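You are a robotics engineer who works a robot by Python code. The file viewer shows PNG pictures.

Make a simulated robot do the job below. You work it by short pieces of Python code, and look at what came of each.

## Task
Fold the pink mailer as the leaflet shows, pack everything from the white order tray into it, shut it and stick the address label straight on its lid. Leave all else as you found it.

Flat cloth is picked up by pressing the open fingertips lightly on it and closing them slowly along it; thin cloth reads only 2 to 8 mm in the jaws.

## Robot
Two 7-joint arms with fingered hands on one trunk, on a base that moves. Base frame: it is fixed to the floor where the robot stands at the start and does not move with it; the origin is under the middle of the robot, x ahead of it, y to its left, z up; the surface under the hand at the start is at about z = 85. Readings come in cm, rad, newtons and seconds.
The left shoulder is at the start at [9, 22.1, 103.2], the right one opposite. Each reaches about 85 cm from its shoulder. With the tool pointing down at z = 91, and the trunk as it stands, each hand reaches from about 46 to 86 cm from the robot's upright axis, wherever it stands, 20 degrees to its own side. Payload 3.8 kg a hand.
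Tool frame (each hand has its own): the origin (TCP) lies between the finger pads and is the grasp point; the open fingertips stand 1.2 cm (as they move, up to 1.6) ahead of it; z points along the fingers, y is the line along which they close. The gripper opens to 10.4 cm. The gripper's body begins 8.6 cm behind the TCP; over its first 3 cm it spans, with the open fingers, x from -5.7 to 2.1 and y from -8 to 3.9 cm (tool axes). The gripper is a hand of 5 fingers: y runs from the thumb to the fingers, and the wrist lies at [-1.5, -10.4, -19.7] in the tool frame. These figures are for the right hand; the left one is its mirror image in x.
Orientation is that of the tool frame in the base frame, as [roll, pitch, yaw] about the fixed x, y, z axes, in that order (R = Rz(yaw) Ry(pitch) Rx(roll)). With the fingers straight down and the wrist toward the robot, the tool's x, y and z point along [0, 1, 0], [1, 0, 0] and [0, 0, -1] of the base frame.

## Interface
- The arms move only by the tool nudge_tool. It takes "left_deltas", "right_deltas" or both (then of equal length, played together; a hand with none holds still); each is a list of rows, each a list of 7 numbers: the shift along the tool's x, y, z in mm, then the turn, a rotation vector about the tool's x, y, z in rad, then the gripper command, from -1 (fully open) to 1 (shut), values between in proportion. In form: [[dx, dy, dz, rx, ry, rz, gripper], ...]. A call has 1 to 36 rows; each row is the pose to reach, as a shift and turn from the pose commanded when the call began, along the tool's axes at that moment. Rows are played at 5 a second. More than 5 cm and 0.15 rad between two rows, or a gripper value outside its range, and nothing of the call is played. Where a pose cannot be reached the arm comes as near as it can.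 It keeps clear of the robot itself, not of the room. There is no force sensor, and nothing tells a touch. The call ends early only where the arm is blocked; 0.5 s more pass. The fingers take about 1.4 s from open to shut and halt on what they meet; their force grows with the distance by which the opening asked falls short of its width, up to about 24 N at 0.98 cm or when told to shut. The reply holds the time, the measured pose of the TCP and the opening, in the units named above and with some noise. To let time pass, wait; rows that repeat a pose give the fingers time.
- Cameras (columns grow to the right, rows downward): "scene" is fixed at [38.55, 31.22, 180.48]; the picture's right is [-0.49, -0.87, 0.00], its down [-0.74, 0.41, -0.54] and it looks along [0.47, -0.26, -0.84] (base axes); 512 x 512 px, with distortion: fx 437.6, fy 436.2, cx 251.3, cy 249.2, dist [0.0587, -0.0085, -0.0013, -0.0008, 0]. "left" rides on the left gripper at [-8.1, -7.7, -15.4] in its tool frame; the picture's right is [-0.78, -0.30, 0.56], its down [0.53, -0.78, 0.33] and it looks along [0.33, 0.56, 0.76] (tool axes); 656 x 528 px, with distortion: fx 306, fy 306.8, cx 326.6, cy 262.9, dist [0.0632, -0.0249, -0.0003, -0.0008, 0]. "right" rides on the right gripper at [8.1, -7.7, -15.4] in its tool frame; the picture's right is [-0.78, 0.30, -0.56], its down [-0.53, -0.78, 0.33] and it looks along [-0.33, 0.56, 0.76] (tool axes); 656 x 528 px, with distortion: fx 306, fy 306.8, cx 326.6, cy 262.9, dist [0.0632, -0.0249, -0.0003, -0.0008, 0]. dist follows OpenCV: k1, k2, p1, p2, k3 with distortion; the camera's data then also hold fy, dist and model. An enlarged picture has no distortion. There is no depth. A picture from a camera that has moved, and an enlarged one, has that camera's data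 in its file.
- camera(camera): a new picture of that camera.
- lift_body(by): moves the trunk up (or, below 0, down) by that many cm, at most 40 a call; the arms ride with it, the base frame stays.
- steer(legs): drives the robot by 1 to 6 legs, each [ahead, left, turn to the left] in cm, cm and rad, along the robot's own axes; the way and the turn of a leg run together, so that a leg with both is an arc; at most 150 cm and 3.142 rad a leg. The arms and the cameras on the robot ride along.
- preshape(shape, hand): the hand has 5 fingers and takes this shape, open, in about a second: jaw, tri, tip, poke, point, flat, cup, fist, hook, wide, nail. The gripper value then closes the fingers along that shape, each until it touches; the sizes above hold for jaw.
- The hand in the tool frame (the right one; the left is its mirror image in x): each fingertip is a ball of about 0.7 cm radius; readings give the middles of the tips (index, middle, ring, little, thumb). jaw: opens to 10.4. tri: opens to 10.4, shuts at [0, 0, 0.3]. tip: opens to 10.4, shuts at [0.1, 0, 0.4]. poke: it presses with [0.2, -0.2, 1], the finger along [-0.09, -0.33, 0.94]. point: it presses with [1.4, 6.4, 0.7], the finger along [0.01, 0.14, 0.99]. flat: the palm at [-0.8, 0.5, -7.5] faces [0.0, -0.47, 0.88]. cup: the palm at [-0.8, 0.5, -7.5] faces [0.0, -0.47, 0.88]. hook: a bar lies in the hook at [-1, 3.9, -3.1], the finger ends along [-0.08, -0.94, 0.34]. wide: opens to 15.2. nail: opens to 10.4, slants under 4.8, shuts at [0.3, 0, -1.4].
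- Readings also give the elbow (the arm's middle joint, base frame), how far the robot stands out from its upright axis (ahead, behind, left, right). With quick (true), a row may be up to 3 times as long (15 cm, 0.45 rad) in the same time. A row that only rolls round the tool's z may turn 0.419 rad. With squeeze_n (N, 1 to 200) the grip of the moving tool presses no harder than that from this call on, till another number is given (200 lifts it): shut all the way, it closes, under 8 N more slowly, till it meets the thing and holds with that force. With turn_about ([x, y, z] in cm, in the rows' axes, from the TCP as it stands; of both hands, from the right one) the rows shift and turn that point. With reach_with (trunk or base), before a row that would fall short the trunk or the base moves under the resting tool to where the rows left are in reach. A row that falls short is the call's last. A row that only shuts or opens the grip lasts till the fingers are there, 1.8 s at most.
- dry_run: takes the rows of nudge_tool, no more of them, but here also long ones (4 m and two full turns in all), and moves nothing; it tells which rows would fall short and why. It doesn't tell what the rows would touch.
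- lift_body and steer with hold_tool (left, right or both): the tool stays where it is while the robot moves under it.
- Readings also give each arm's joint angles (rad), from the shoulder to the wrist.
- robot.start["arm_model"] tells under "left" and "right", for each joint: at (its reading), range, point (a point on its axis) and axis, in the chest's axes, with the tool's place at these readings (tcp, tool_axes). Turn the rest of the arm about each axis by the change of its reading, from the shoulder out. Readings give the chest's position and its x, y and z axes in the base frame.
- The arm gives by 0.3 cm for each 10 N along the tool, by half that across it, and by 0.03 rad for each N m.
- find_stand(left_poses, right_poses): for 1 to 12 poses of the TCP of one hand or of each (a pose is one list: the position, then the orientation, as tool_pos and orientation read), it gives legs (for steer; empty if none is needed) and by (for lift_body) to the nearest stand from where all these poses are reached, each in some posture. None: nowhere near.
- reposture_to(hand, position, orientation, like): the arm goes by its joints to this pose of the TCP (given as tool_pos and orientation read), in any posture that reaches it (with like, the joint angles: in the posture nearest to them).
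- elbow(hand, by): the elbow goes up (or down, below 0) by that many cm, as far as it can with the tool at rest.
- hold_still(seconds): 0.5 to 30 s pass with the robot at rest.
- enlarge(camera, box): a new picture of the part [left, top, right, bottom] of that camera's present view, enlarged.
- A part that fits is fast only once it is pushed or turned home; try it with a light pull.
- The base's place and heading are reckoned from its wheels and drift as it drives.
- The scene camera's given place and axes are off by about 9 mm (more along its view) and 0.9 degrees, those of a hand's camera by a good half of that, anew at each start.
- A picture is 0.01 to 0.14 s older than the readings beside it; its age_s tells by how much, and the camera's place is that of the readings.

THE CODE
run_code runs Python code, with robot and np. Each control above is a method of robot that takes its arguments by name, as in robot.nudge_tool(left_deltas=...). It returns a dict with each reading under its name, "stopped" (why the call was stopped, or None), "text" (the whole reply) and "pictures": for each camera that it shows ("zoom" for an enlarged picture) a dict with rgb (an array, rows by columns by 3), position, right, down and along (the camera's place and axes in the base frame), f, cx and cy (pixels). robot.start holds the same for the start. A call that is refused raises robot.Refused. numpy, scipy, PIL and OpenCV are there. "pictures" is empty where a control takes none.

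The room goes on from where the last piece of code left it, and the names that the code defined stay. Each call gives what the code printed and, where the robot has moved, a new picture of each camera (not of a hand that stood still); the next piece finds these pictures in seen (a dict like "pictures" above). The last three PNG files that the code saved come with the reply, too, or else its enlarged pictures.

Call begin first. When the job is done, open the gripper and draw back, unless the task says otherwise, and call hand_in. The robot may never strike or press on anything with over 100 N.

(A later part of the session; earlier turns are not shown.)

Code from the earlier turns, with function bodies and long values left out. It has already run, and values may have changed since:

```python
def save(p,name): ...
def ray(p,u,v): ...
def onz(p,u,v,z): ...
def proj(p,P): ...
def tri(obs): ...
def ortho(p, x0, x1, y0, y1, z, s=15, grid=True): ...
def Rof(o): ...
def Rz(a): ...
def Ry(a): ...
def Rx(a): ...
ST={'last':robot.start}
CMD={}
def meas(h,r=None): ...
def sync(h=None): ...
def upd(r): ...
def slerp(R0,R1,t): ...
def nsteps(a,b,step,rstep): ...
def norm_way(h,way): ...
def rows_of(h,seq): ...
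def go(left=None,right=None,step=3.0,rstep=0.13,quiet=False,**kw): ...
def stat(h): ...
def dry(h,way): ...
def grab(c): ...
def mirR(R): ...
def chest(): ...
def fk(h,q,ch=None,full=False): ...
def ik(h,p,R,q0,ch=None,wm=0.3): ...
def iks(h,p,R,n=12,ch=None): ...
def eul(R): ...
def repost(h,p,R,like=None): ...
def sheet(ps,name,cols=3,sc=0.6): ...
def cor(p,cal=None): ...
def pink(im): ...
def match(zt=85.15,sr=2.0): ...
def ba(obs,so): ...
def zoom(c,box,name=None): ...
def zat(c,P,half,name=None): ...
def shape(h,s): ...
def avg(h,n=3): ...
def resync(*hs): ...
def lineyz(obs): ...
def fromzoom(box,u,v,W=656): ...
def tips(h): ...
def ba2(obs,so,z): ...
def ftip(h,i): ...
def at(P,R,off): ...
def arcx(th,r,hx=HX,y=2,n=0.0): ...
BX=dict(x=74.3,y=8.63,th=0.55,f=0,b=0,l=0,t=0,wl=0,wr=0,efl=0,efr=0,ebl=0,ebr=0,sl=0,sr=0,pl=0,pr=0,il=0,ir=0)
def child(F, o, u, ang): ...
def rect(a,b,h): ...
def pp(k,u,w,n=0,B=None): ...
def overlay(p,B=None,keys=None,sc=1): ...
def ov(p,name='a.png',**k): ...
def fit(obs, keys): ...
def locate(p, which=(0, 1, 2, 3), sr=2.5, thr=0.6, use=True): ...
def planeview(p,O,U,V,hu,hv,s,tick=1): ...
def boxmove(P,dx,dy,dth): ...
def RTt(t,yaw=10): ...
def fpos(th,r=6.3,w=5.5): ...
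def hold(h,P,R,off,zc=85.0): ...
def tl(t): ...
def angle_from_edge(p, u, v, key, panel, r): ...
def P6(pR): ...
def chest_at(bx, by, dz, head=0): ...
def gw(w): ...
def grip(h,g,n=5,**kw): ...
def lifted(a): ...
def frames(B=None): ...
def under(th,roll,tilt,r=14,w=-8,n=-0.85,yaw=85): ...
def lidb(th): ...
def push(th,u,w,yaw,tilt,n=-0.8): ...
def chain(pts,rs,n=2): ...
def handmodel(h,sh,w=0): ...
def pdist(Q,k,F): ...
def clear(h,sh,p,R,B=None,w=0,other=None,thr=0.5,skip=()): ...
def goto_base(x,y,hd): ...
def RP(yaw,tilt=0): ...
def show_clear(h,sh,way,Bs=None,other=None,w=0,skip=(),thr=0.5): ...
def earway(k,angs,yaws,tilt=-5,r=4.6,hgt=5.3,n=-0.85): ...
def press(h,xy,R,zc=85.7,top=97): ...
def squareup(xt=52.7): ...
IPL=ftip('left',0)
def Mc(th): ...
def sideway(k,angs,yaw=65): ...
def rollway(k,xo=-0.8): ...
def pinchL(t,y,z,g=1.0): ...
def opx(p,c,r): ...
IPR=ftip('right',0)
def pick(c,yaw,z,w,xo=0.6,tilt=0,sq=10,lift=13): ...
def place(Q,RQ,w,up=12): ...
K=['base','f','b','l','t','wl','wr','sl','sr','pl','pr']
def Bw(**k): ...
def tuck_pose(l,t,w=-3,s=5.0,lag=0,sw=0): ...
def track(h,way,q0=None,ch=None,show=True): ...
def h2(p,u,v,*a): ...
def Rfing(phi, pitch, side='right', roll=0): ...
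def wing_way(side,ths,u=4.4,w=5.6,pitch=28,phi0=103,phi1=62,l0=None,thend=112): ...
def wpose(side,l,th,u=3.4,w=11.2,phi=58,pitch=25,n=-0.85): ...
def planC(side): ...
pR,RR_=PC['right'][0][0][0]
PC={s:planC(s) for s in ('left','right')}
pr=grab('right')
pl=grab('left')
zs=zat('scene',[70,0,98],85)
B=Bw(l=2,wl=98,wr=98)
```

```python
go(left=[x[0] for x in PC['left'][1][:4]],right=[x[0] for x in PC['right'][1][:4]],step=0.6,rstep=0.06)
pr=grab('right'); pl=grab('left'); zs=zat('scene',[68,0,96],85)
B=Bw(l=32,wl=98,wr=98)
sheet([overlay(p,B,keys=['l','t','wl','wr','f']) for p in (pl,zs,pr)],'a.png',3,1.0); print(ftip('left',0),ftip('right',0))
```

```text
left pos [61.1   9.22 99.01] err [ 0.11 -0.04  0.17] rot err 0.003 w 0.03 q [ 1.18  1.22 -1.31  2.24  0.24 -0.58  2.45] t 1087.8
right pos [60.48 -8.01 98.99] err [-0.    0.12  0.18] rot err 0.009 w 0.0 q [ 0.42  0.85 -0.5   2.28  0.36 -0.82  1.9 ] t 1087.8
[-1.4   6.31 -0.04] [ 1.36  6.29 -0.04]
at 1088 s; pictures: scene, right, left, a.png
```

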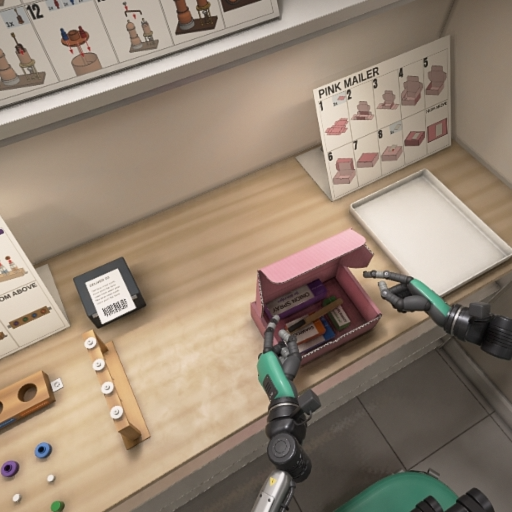

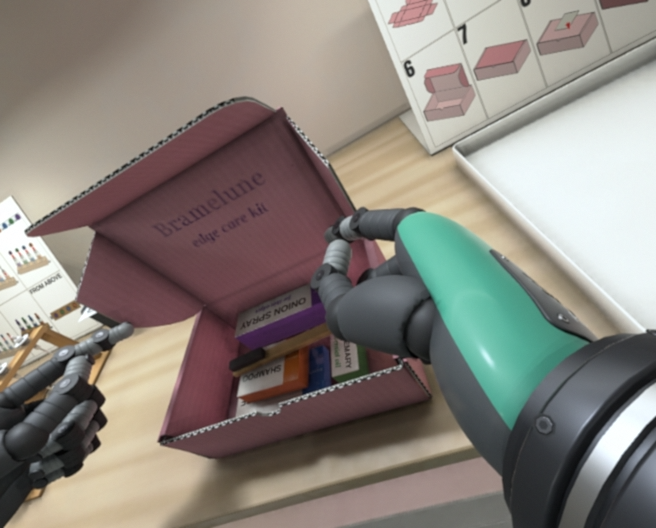

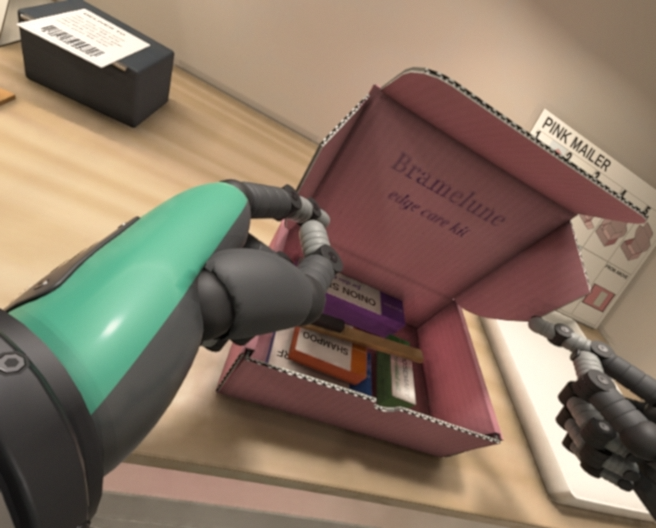

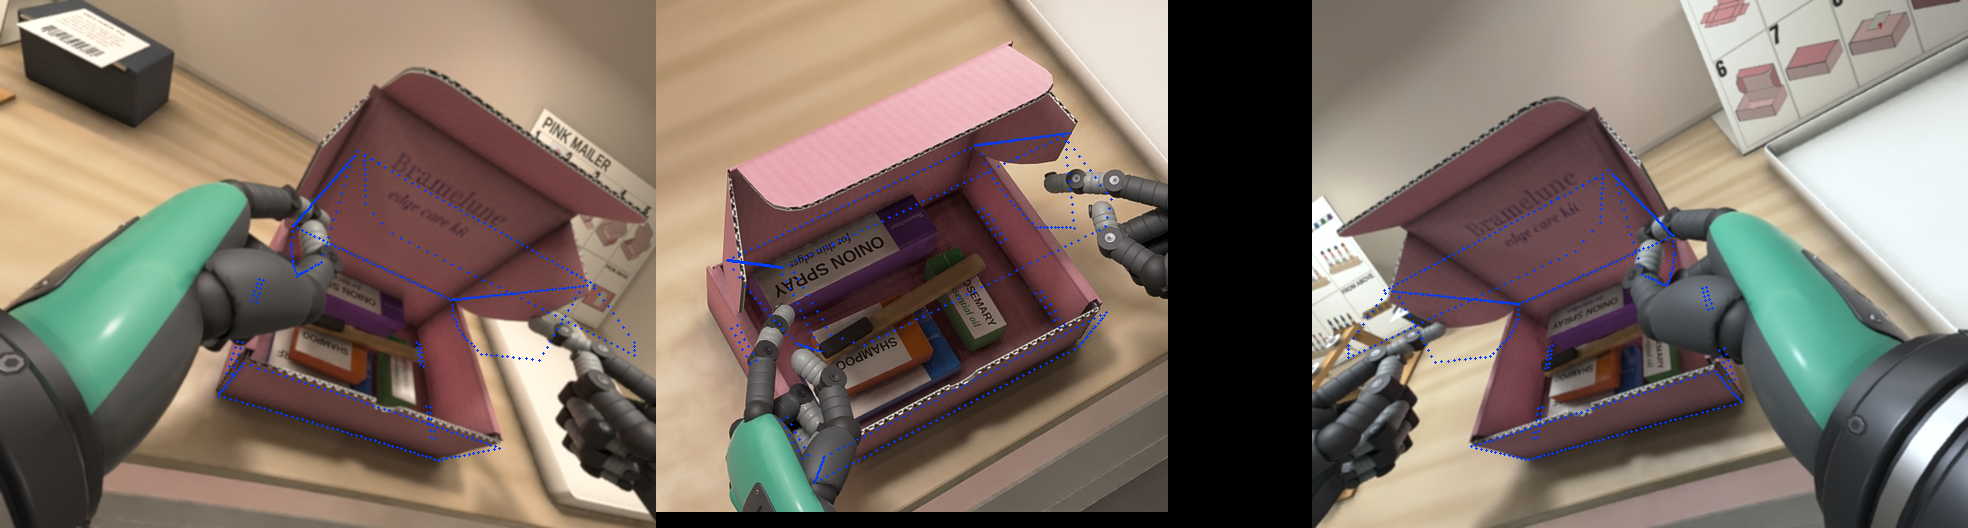

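```python
pL,RL_=CMD['left']; pR,RR_=CMD['right']
wl=[(pL+[-3,1,0.5],RL_),(pL+[-3,9,1],RL_),(pL+[-3,13,4],RL_)]; wr=[(pR+[-3,-1,0.5],RR_),(pR+[-3,-9,1],RR_),(pR+[-3,-13,4],RR_)]
print(dry('left',wl).split('\n')[0],dry('right',wr).split('\n')[0])
go(left=wl,right=wr,step=1.5); resync('left','right')
def straddle(side,l,th,ul=11.5,uw=4.2,ins=2.0,pitch=0,nl=-0.85,nw=-0.85,B=None):
    k='wr' if side=='right' else 'wl'; sg=1 if side=='right' else -1
    B=dict(B or BX); B.update(l=l,wr=th,wl=th)
    Tt=pp(k,uw,sg*ul,nw,B); Fi=pp('l',ul,-sg*(10.77-ins),nl,B)
    y=Fi-Tt; D=np.linalg.norm(y); y/=D
    x=frames(B)['l'][1][:,0]*sg; x=x-y*(x@y); x/=np.linalg.norm(x)
    R=np.array([x,y,np.cross(x,y)]).T@Ry(-sg*pitch)
    return ((Tt+Fi)/2-R@[0,-0.05,0.32],R,gw(D-1.5)),B,D-1.5
ch=chest(); print(ch[0])
for bx in (8,14,18):
  for pitch in (0,25):
    ch2=(ch[0]+[bx-8,0,0],ch[1]); W=[straddle('right',l,103,pitch=pitch,ins=2.5) for l in (2,20,40,63)]
    print(bx,pitch,W[0][0][1][:,2].round(2),round(W[0][2],1),[ (w[0][0]+w[0][1]@[-1.5,-10.4,-19.7]).round(0) for w in W[::3]])
    track('right',[w[0] for w in W],q0=[0.7,1,-0.3,1.4,1.9,-1.2,0.2],ch=ch2)
```

```text
every row is in reach every row is in reach
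left pos [ 58.3   22.2  103.07] err [ 0.31 -0.06  0.23] rot err 0.005 w 0.03 q [ 1.06  1.68 -1.13  2.27  0.84 -0.2   1.98] t 1090.8
right pos [ 57.38 -21.21 102.89] err [-0.1  -0.08  0.08] rot err 0.007 w 0.0 q [-0.5   1.35  0.51  2.35  0.85 -0.43  1.84] t 1090.8
[  9.13   0.27 115.55]
8 0 [-0.39  0.92  0.  ] 4.2 [array([ 71., -32., 102.]), array([ 64., -32.,  95.])]
   [ 1.15  0.24 -0.19  0.66  1.85 -1.41  0.09] e 0.00 m 0.60 [ 39. -28. 102.]
   [ 0.97  0.28 -0.17  0.93  1.92 -1.37 -0.14] e 0.00 m 0.64 [ 36. -30.  98.]
   [ 0.83  0.29 -0.13  1.08  1.98 -1.38 -0.48] e 0.00 m 0.63 [ 33. -30.  95.]
   [ 0.73  0.29 -0.12  1.12  2.05 -1.44 -0.95] e 0.00 m 0.57 [ 31. -30.  93.]
8 25 [-0.35  0.83 -0.42] 4.2 [array([ 71., -31., 111.]), array([ 56., -30.,  99.])]
   [ 1.23  0.39 -0.5   0.87  1.77 -1.32  0.12] e 0.00 m 0.69 [ 39. -32. 105.]
   [ 0.96  0.47 -0.36  1.28  1.72 -1.18 -0.03] e 0.00 m 0.83 [ 34. -34.  99.]
   [ 0.69  0.45 -0.2   1.53  1.71 -1.08 -0.35] e 0.00 m 0.85 [ 29. -34.  94.]
   [ 0.46  0.35 -0.07  1.62  1.79 -1.05 -0.91] e 0.00 m 0.75 [ 25. -32.  90.]
14 0 [-0.39  0.92  0.  ] 4.2 [array([ 71., -32., 102.]), array([ 64., -32.,  95.])]
   [ 0.84  0.35 -0.19  1.18  1.9  -1.31  0.29] e 0.00 m 0.70 [ 39. -32.  96.]
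   [ 0.71  0.35 -0.13  1.34  1.94 -1.29  0.  ] e 0.00 m 0.71 [ 36. -32.  94.]
   [ 0.59  0.34 -0.08  1.44  1.99 -1.31 -0.37] e 0.00 m 0.69 [ 34. -32.  92.]
   [ 0.5   0.33 -0.07  1.45  2.06 -1.38 -0.86] e 0.00 m 0.63 [ 31. -31.  90.]
14 25 [-0.35  0.83 -0.42] 4.2 [array([ 71., -31., 111.]), array([ 56., -30.,  99.])]
   [ 1.01  0.55 -0.45  1.31  1.79 -1.25  0.3 ] e 0.00 m 0.76 [ 40. -36. 101.]
   [ 0.75  0.57 -0.29  1.6   1.72 -1.13  0.1 ] e 0.00 m 0.88 [ 36. -37.  96.]
   [ 0.49  0.51 -0.12  1.8   1.69 -1.04 -0.26] e 0.00 m 0.71 [ 30. -36.  92.]
   [ 0.25  0.39 -0.01  1.87  1.79 -1.02 -0.85] e 0.00 m 0.64 [ 25. -33.  89.]
18 0 [-0.39  0.92  0.  ] 4.2 [array([ 71., -32., 102.]), array([ 64., -32.,  95.])]
   [ 0.69  0.4  -0.15  1.41  1.9  -1.27  0.37] e 0.00 m 0.74 [ 40. -33.  94.]
   [ 0.57  0.39 -0.09  1.55  1.94 -1.26  0.06] e 0.00 m 0.74 [ 37. -33.  92.]
   [ 0.45  0.37 -0.04  1.63  2.   -1.28 -0.33] e 0.00 m 0.72 [ 34. -32.  90.]
   [ 0.35  0.36 -0.03  1.64  2.07 -1.35 -0.82] e 0.00 m 0.66 [ 32. -32.  89.]
18 25 [-0.35  0.83 -0.42] 4.2 [array([ 71., -31., 111.]), array([ 56., -30.,  99.])]
   [ 0.87  0.63 -0.4   1.53  1.79 -1.21  0.39] e 0.00 m 0.79 [ 41. -38.  99.]
   [ 0.62  0.63 -0.22  1.78  1.72 -1.1   0.16] e 0.00 m 0.73 [ 37. -39.  95.]
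   [ 0.35  0.55 -0.06  1.97  1.69 -1.02 -0.21] e 0.00 m 0.55 [ 31. -37.  91.]
   [ 0.11  0.4   0.04  2.02  1.8  -1.   -0.83] e 0.00 m 0.49 [ 25. -33.  88.]
at 1092 s; pictures: scene, right, left
```

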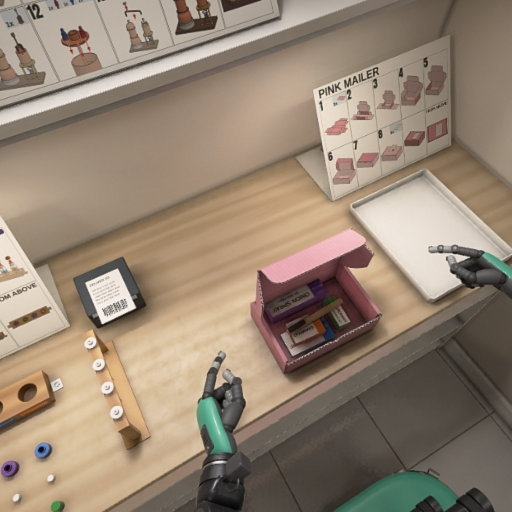

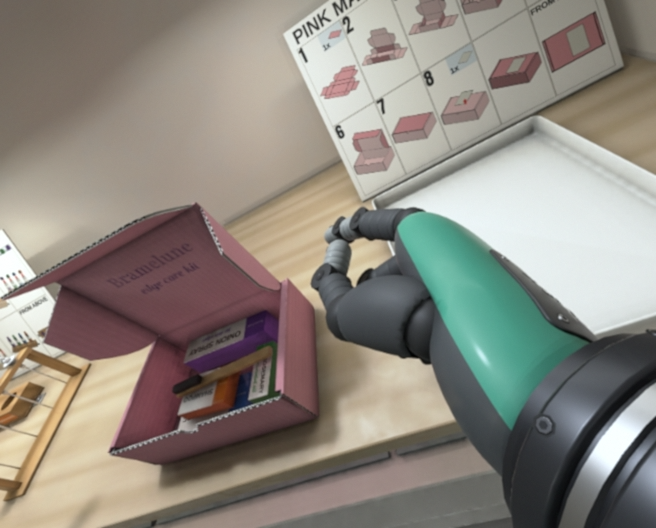

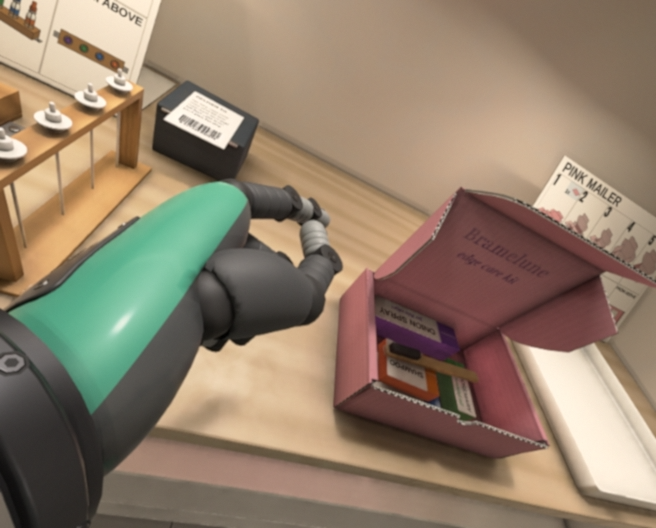

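```python
shape('left','jaw'); shape('right','jaw')
BX.update(l=4)
S0={s:straddle(s,4,103,ul=12.0,pitch=25,ins=2.5,nl=-1.4) for s in ('left','right')}
pre={}
for s,sg in (('left',1),('right',-1)):
    (p,R,g),B,w=S0[s]
    pre[s]=[(p+[-6,sg*9,4],R,g),(p+[0,sg*7,2],R,g),(p+[0,sg*5,0],R,g)]
    print(s,w); show_clear(s,'jaw',pre[s],w=w,thr=0.8); track(s,pre[s])
```

```text
left jaw 9.36 [[-0.57, 5.77, 0.27], [1.09, 5.04, 0.44], [2.84, 5.59, 0.04], [4.23, 4.61, -1.41], [-0.09, -5.69, 0.24]] None
right jaw 9.2 [[0.62, 5.75, 0.27], [-1.13, 5.02, 0.52], [-2.79, 5.16, 0.19], [-4.41, 4.72, -1.52], [0.02, -5.61, 0.18]] None
left 4.663081705229019
   [ 1.17  0.71 -0.52  1.13  2.   -1.38  0.16] e 0.00 m 0.62 [ 34.  40. 105.]
   [ 1.37  0.43 -0.47  0.64  1.81 -1.48 -0.04] e 0.00 m 0.53 [ 40.  33. 109.]
   [ 1.31  0.41 -0.46  0.69  1.79 -1.43 -0.03] e 0.00 m 0.58 [ 39.  33. 107.]
right 4.663081705229047
   [-1.15  2.12  1.23  1.34  2.86 -0.94 -0.1 ] e 2.32 m 0.00 [ 30. -45. 119.]
   [-1.15  2.29  1.19  1.18  2.86 -0.9  -0.08] e 5.31 m 0.00 [ 34. -42. 120.]
   [-1.15  2.3   1.16  1.24  2.86 -0.82 -0.08] e 5.91 m 0.00 [ 34. -42. 120.]
at 1096 s; pictures: scene, right, left
```

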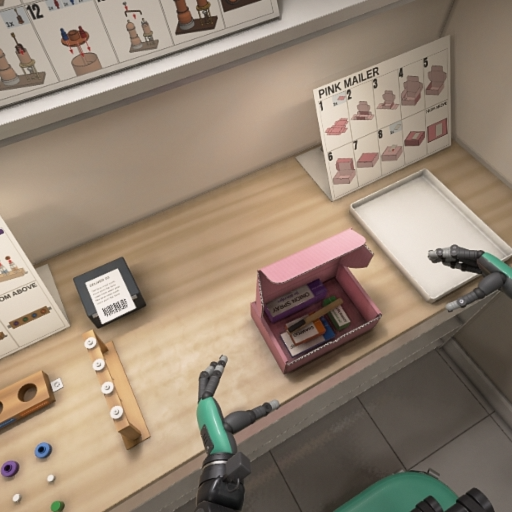

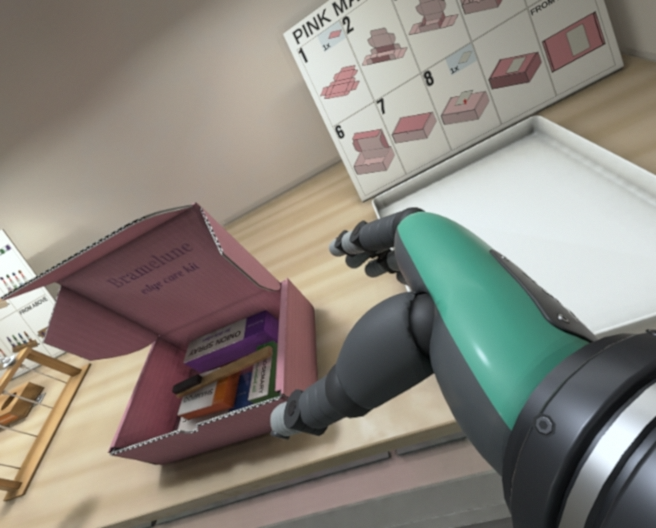

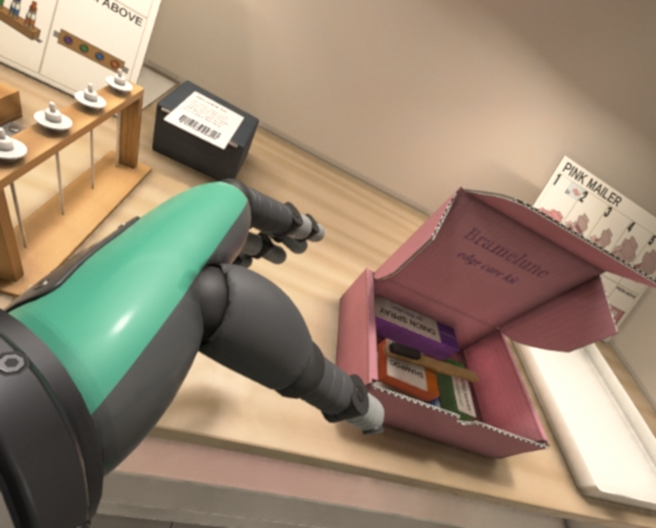

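```python
go(left=[(None,None,pre['left'][0][2])],right=[(None,None,pre['right'][0][2])],quiet=True)
goto_base(12,0.5,0); resync('left','right')
p,R,g=pre['right'][0]
repost('right',p+[0,-1,1],R,like=[1.0,0.8,-0.5,1.4,2.0,-1.3,0.2]); resync('right')
for s in ('left','right'): print(dry(s,pre[s]).split('\n')[0])
go(left=pre['left'],right=pre['right'],step=2); resync('left','right')
pr=grab('right'); pl=grab('left')
ov(pr,'a.png',keys=K,sc=2); ov(pl,'b.png',keys=K,sc=2)
```

```text
[12.22, 0.03, -0.001] None
right pos [ 67.17 -19.62 109.51] err [ 0.04 -0.    0.06] rot err 0.004 w 4.67 q [ 1.12  1.03 -0.71  1.47  2.26 -1.14  0.22] t 1106.4
every row is in reach
every row is in reach
left pos [ 73.74  14.8  104.68] err [-0.07  0.01  0.23] rot err 0.005 w 4.75 q [ 1.29  0.74 -0.92  1.09  2.25 -1.18  0.03] t 1111.2
right pos [ 72.98 -14.51 104.38] err [-0.15  0.11 -0.07] rot err 0.006 w 4.67 q [ 1.19  0.78 -0.81  1.22  2.16 -1.11  0.12] t 1111.2
at 1113 s; pictures: scene, right, left, a.png, b.png
```

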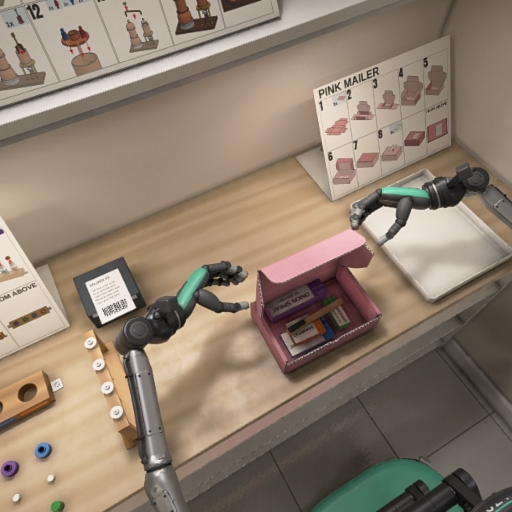

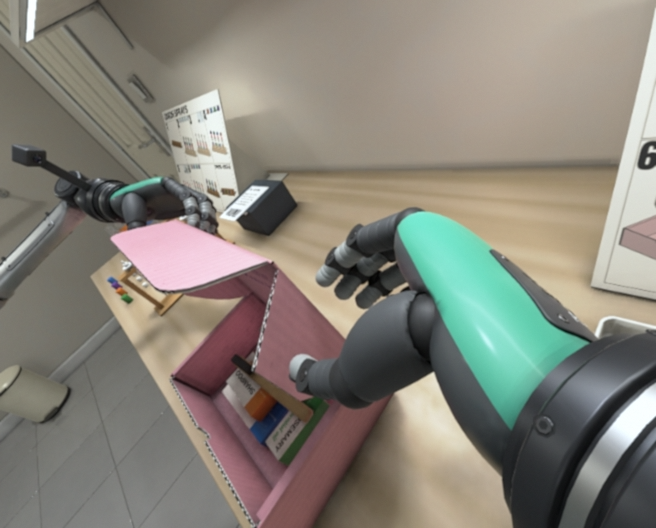

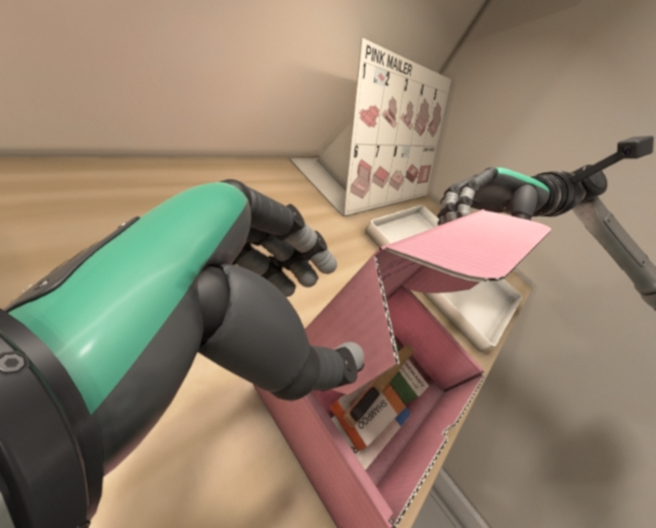

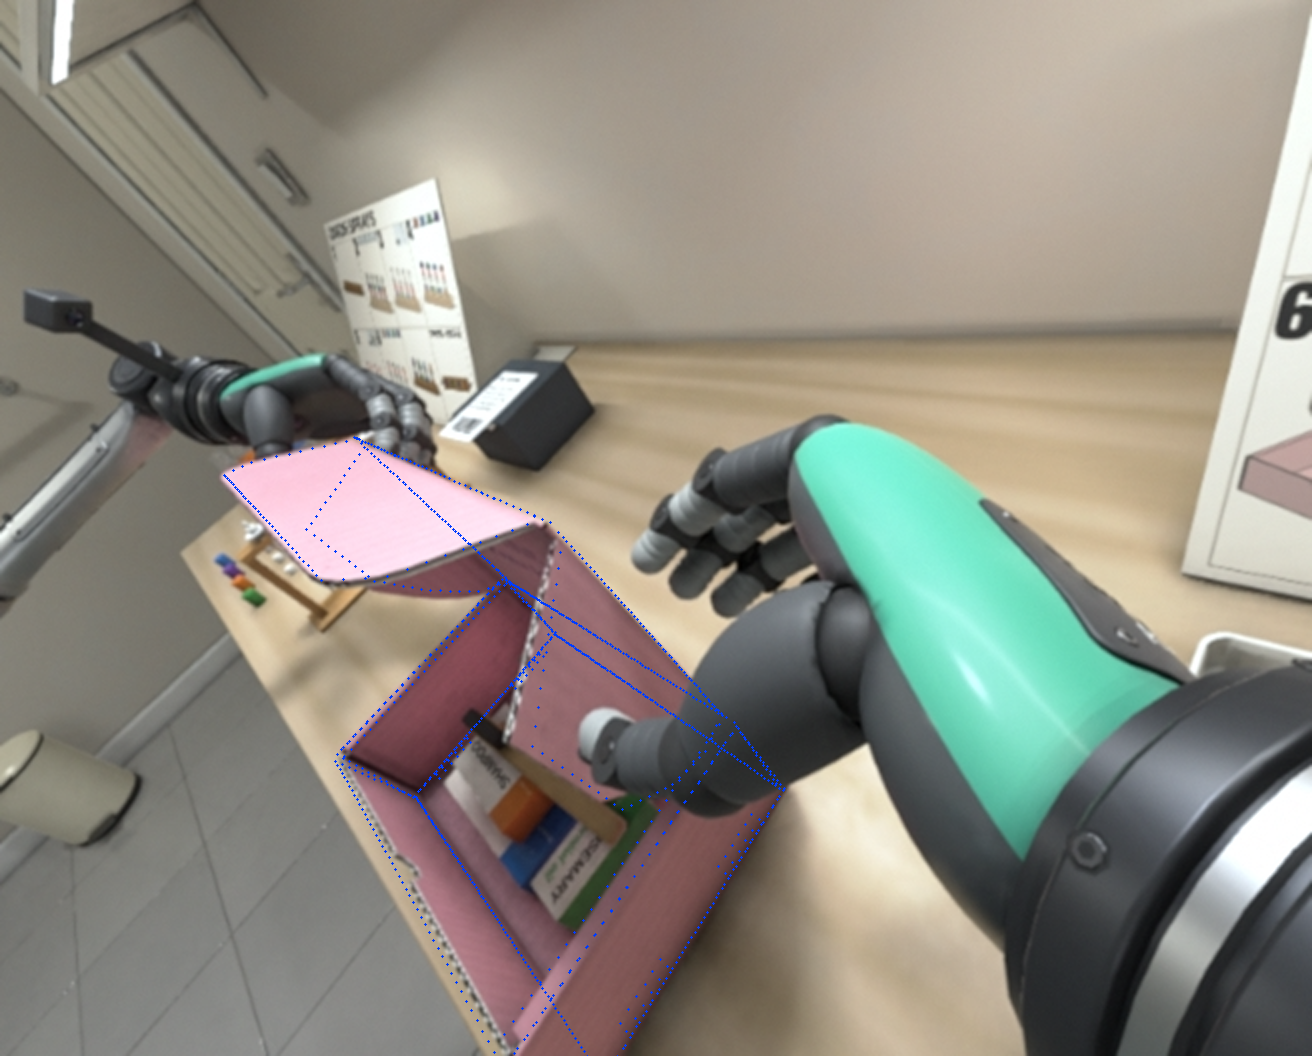

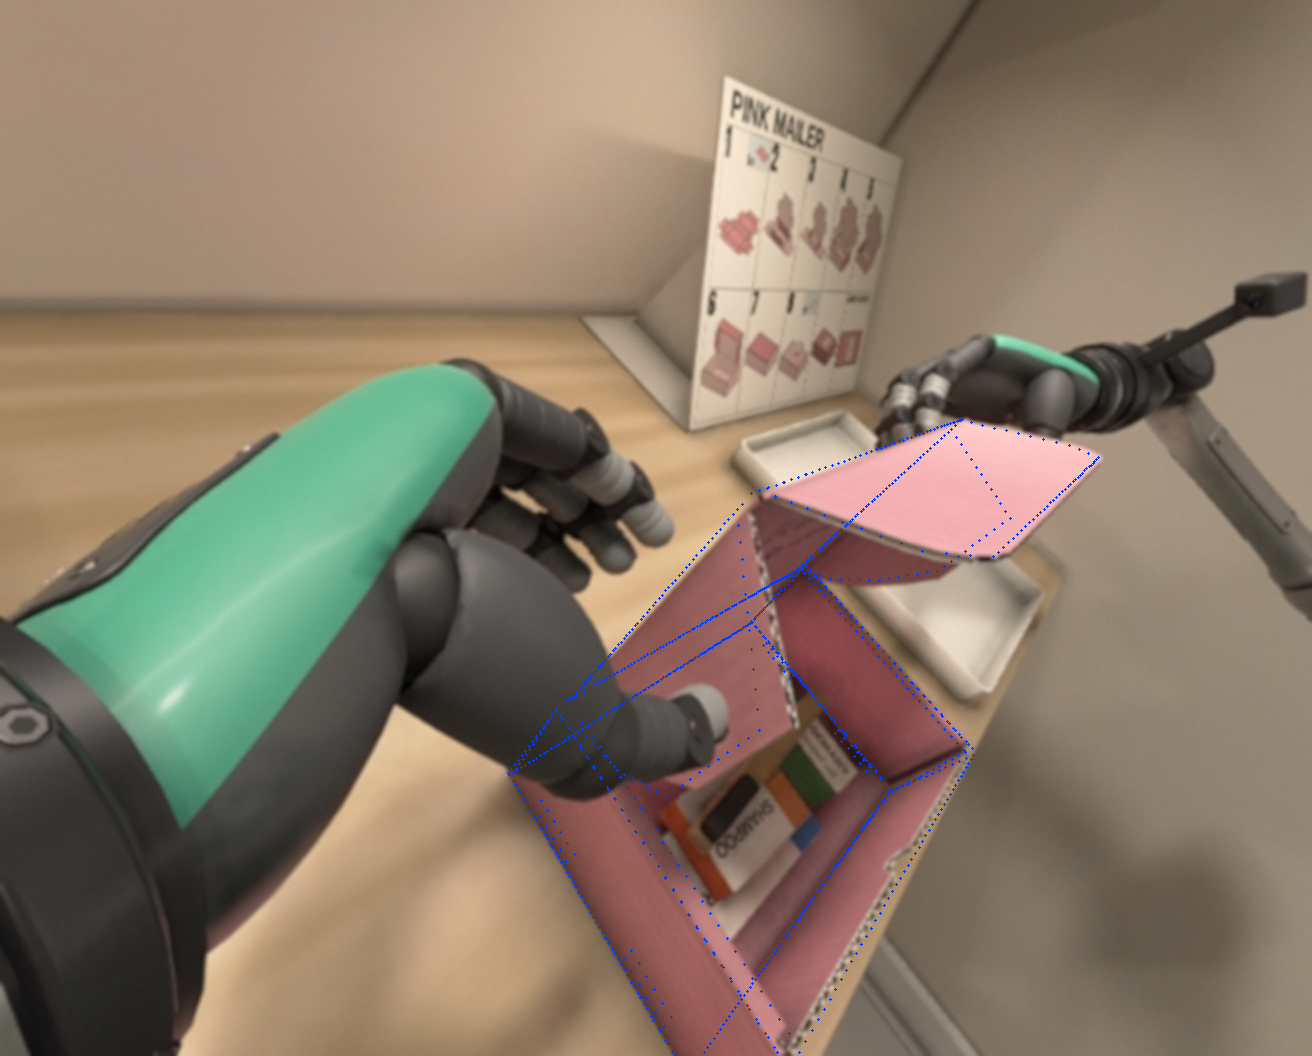

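```python
def planD(s):
    a=[straddle(s,4,102,ul=11.6,pitch=25,ins=2.6,nl=-1.4),straddle(s,4,102,ul=11.6,pitch=25,ins=2.6)]
    b=[straddle(s,l,102,ul=ul,pitch=25,ins=2.6,uw=4.0) for l,ul in ((10,11.4),(18,11.15),(26,10.95),(34,10.8),(42,10.8),(50,10.8),(57,10.8),(63,10.8))]
    return a,b
PD={s:planD(s) for s in ('left','right')}
for s in ('left','right'):
    a,b=PD[s]; print(s,[round(x[2],2) for x in a+b])
    for x,B,w in a+b: print(B['l'],clear(s,'jaw',x[0],x[1],B=B,w=w,thr=0.6))
    print(dry(s,[x[0] for x in a+b]).split('\n')[0])
```

```text
left [np.float64(4.73), np.float64(4.24), np.float64(4.08), np.float64(4.08), np.float64(4.08), np.float64(4.08), np.float64(4.08), np.float64(4.08), np.float64(4.08), np.float64(4.08)]
4 ['index-l 0.5', 'thumb-wl 0.1']
4 ['index-l -0.1', 'middle-l 0.3', 'thumb-wl 0.1']
10 ['index-l -0.1', 'middle-l 0.3', 'thumb-wl 0.1']
18 ['index-l -0.1', 'middle-l 0.3', 'thumb-wl 0.1']
26 ['index-l -0.1', 'middle-l 0.3', 'thumb-wl 0.1']
34 ['index-l -0.1', 'middle-l 0.3', 'thumb-wl 0.1']
42 ['index-l -0.1', 'middle-l 0.3', 'thumb-wl 0.1']
50 ['index-l -0.1', 'middle-l 0.3', 'thumb-wl 0.1']
57 ['index-l -0.1', 'middle-l 0.3', 'thumb-wl 0.1']
63 ['index-l -0.1', 'middle-l 0.3', 'thumb-wl 0.1']
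every row is in reach
right [np.float64(4.73), np.float64(4.24), np.float64(4.08), np.float64(4.08), np.float64(4.08), np.float64(4.08), np.float64(4.08), np.float64(4.08), np.float64(4.08), np.float64(4.08)]
4 ['index-l 0.5', 'thumb-wr 0.1']
4 ['index-l -0.1', 'middle-l 0.3', 'thumb-wr 0.1']
10 ['index-l -0.1', 'middle-l 0.3', 'thumb-wr 0.1']
18 ['index-l -0.1', 'middle-l 0.3', 'thumb-wr 0.1']
26 ['index-l -0.1', 'middle-l 0.3', 'thumb-wr 0.1']
34 ['index-l -0.1', 'middle-l 0.3', 'thumb-wr 0.1']
42 ['index-l -0.1', 'middle-l 0.3', 'thumb-wr 0.1']
50 ['index-l -0.1', 'middle-l 0.3', 'thumb-wr 0.1']
57 ['index-l -0.1', 'middle-l 0.3', 'thumb-wr 0.1']
63 ['index-l -0.1', 'middle-l 0.3', 'thumb-wr 0.1']
every row is in reach
at 1113 s; pictures: scene
```

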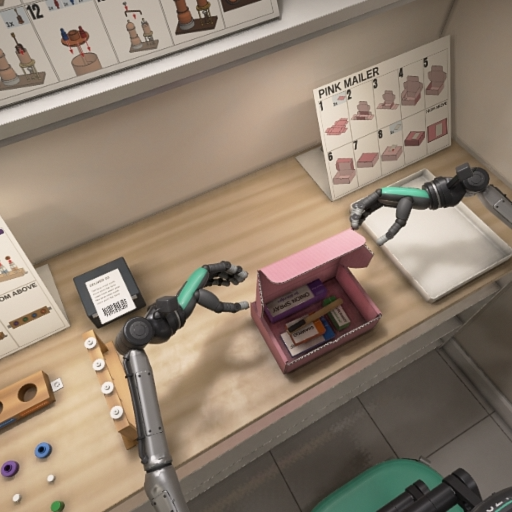

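```python
def planD(s):
    a=[straddle(s,4,102,ul=11.6,pitch=25,ins=2.6,uw=4.0)]
    b=[straddle(s,l,102,ul=ul,pitch=25,ins=2.6,uw=4.0) for l,ul in ((10,11.4),(18,11.15),(26,10.95),(34,10.8),(42,10.8),(50,10.8),(57,10.8),(63,10.8))]
    return a,b
PD={s:planD(s) for s in ('left','right')}
go(left=[(None,None,gw(4.1))],right=[(None,None,gw(4.1))],quiet=True); upd(robot.hold_still(seconds=1))
W={}
for s,sg in (('left',1),('right',-1)):
    p,R,g=PD[s][0][0][0]; W[s]=[(p+[0.5,sg*4,0],R),(p+[0.5,sg*1.5,0],R),(p+[0.3,0,0],R),(p,R)]
go(left=W['left'],right=W['right'],step=0.7)
pr=grab('right'); pl=grab('left'); zs=zat('scene',[70,0,98],85)
B=Bw(l=4,wl=98,wr=98)
sheet([overlay(p,B,keys=['l','t','wl','wr','f']) for p in (pl,zs,pr)],'a.png',3,1.0); print(ST['last']['left_fingertips'],ST['last']['right_fingertips'])
```

```text
left pos [ 73.72   9.77 104.16] err [ 0.05 -0.02  0.12] rot err 0.008 w 3.97 q [ 1.32  0.61 -0.93  1.01  2.21 -1.22  0.01] t 1117.1
right pos [ 73.14  -9.67 104.01] err [ 0.15 -0.06 -0.03] rot err 0.006 w 4.15 q [ 1.22  0.65 -0.83  1.16  2.12 -1.14  0.11] t 1117.1
[[-0.59, 2.74, 0.46], [1.15, 2.72, 0.33], [2.76, 2.78, -0.05], [4.32, 3.01, -1.17], [0.16, -2.83, 0.32]] [[0.57, 2.71, 0.4], [-1.11, 2.73, 0.39], [-2.8, 2.82, -0.05], [-4.3, 2.97, -1.23], [-0.14, -2.87, 0.3]]
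at 1117 s; pictures: scene, right, left, a.png
```

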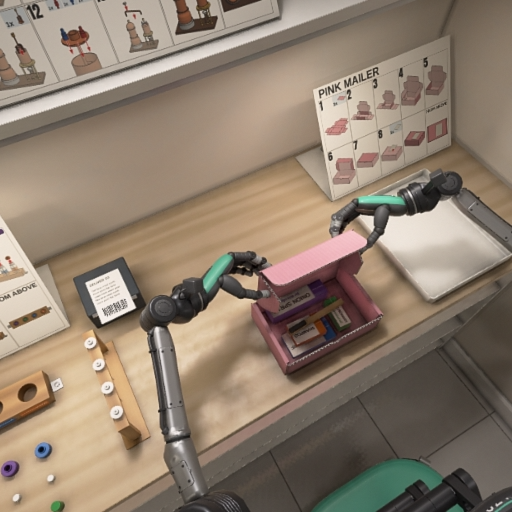

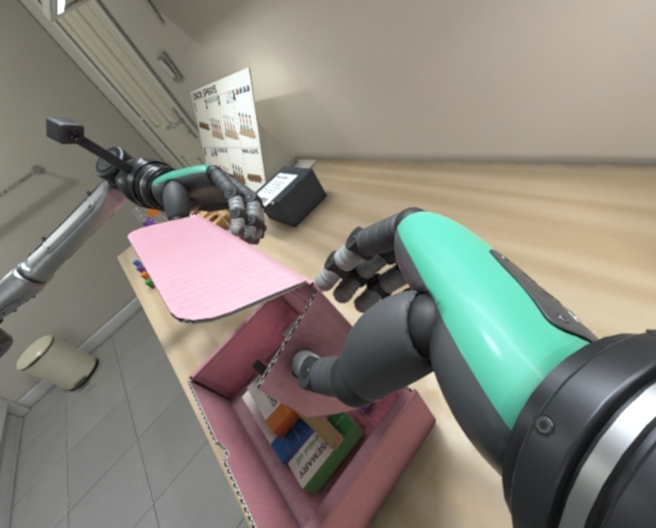

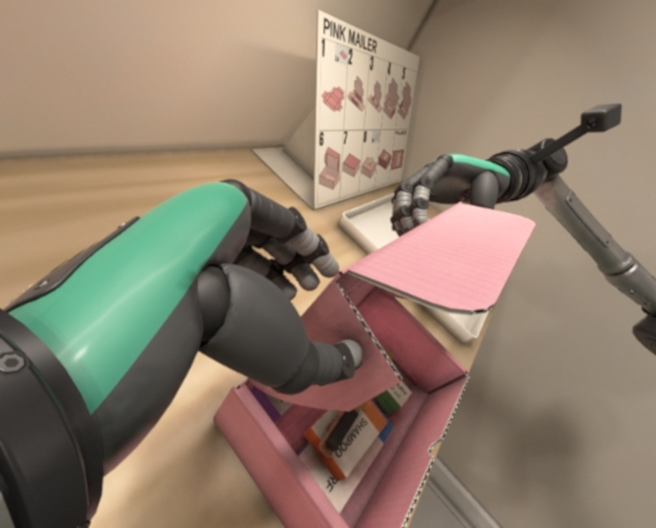

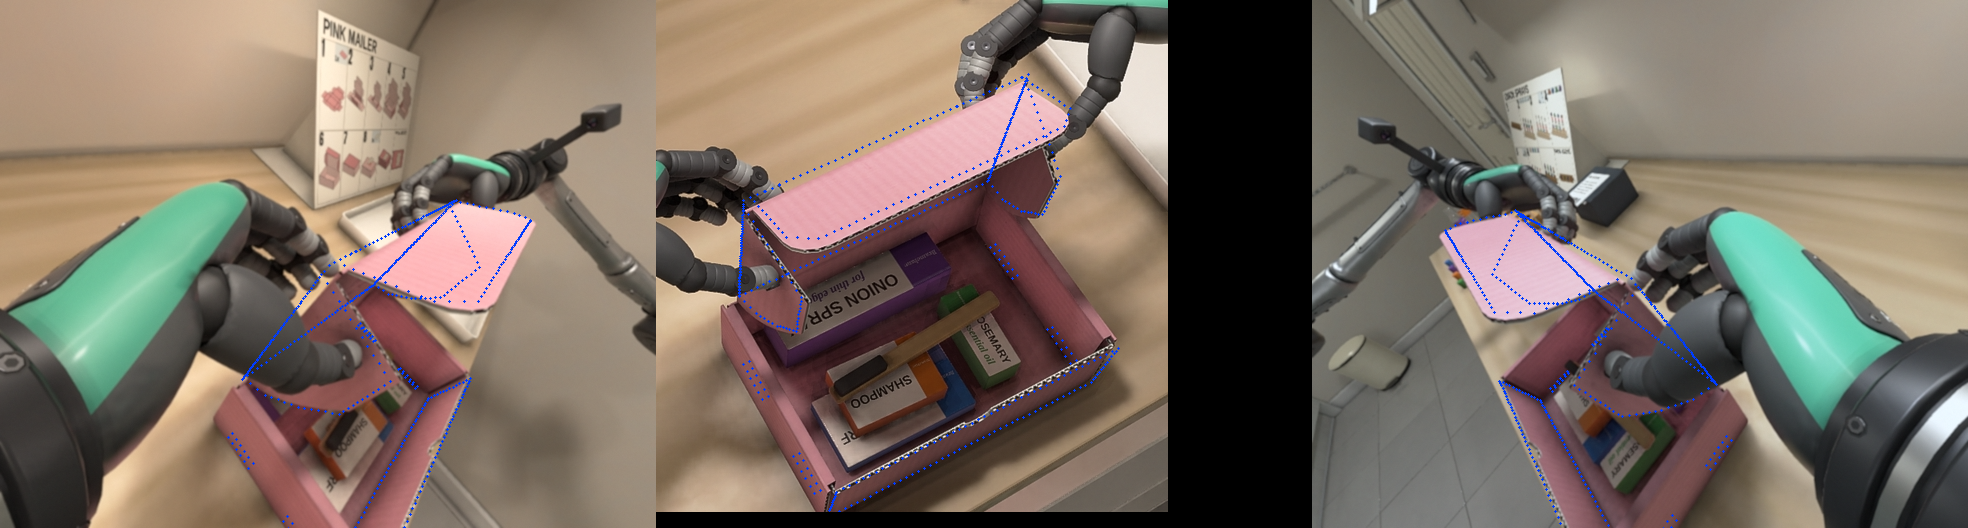

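```python
def look(B,sc=1.0):
    global pr,pl,zs
    pr=grab('right'); pl=grab('left'); zs=zat('scene',pp('base',0,0,10),85)
    sheet([overlay(p,B,keys=['l','t','wl','wr','f']) for p in (pl,zs,pr)],'a.png',3,sc)
go(left=[x[0][:2] for x in PD['left'][1][:3]],right=[x[0][:2] for x in PD['right'][1][:3]],step=0.6,rstep=0.05)
look(Bw(l=26,wl=98,wr=98))
```

```text
left pos [ 69.78   9.77 101.99] err [ 0.08 -0.16  0.08] rot err 0.005 w 4.27 q [ 1.07  0.8  -0.81  1.41  2.25 -0.95 -0.3 ] t 1119.5
right pos [ 69.17  -9.55 101.98] err [ 0.15 -0.08  0.07] rot err 0.002 w 4.2 q [ 0.98  0.81 -0.72  1.52  2.14 -0.89 -0.2 ] t 1119.5
at 1119 s; pictures: scene, right, left, a.png
```

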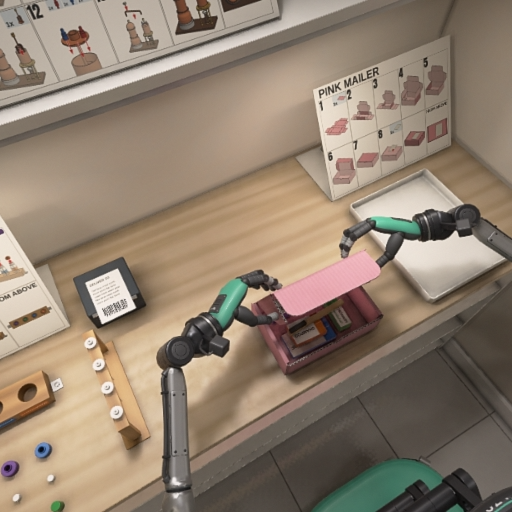

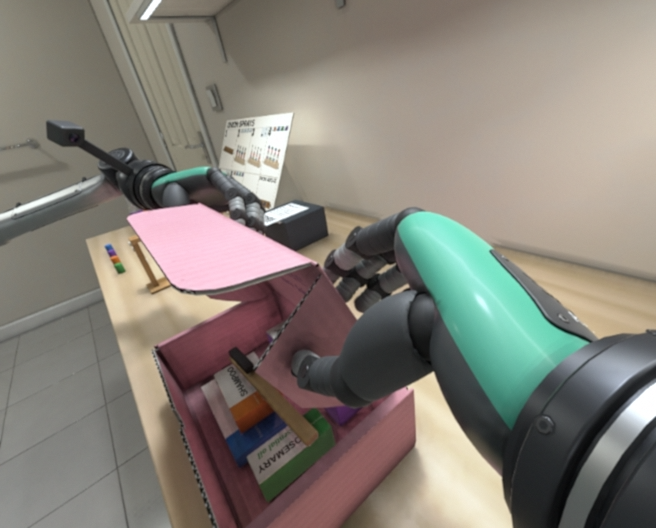

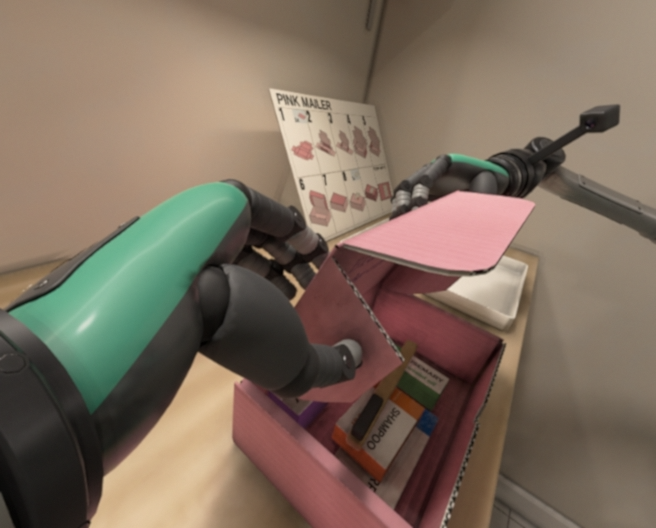

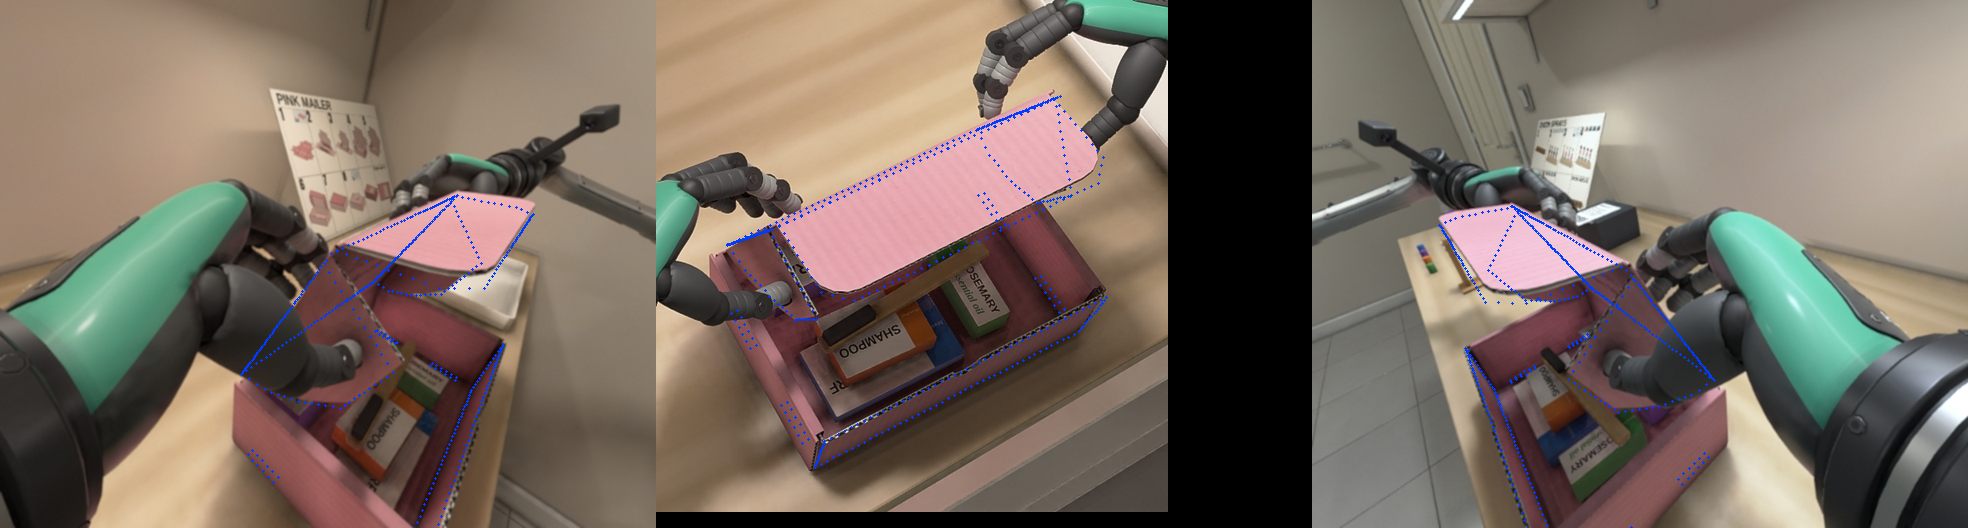

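```python
go(left=[x[0][:2] for x in PD['left'][1][3:6]],right=[x[0][:2] for x in PD['right'][1][3:6]],step=0.6,rstep=0.05)
look(Bw(l=50,wl=98,wr=98))
```

```text
left pos [66.48 10.12 98.63] err [0.05 0.08 0.02] rot err 0.006 w 4.0 q [ 0.74  0.86 -0.62  1.63  2.33 -0.8  -0.82] t 1121.9
right pos [65.66 -9.34 98.64] err [-0.1   0.02  0.03] rot err 0.008 w 4.13 q [ 0.64  0.85 -0.52  1.74  2.21 -0.72 -0.72] t 1121.9
at 1122 s; pictures: scene, right, left, a.png
```

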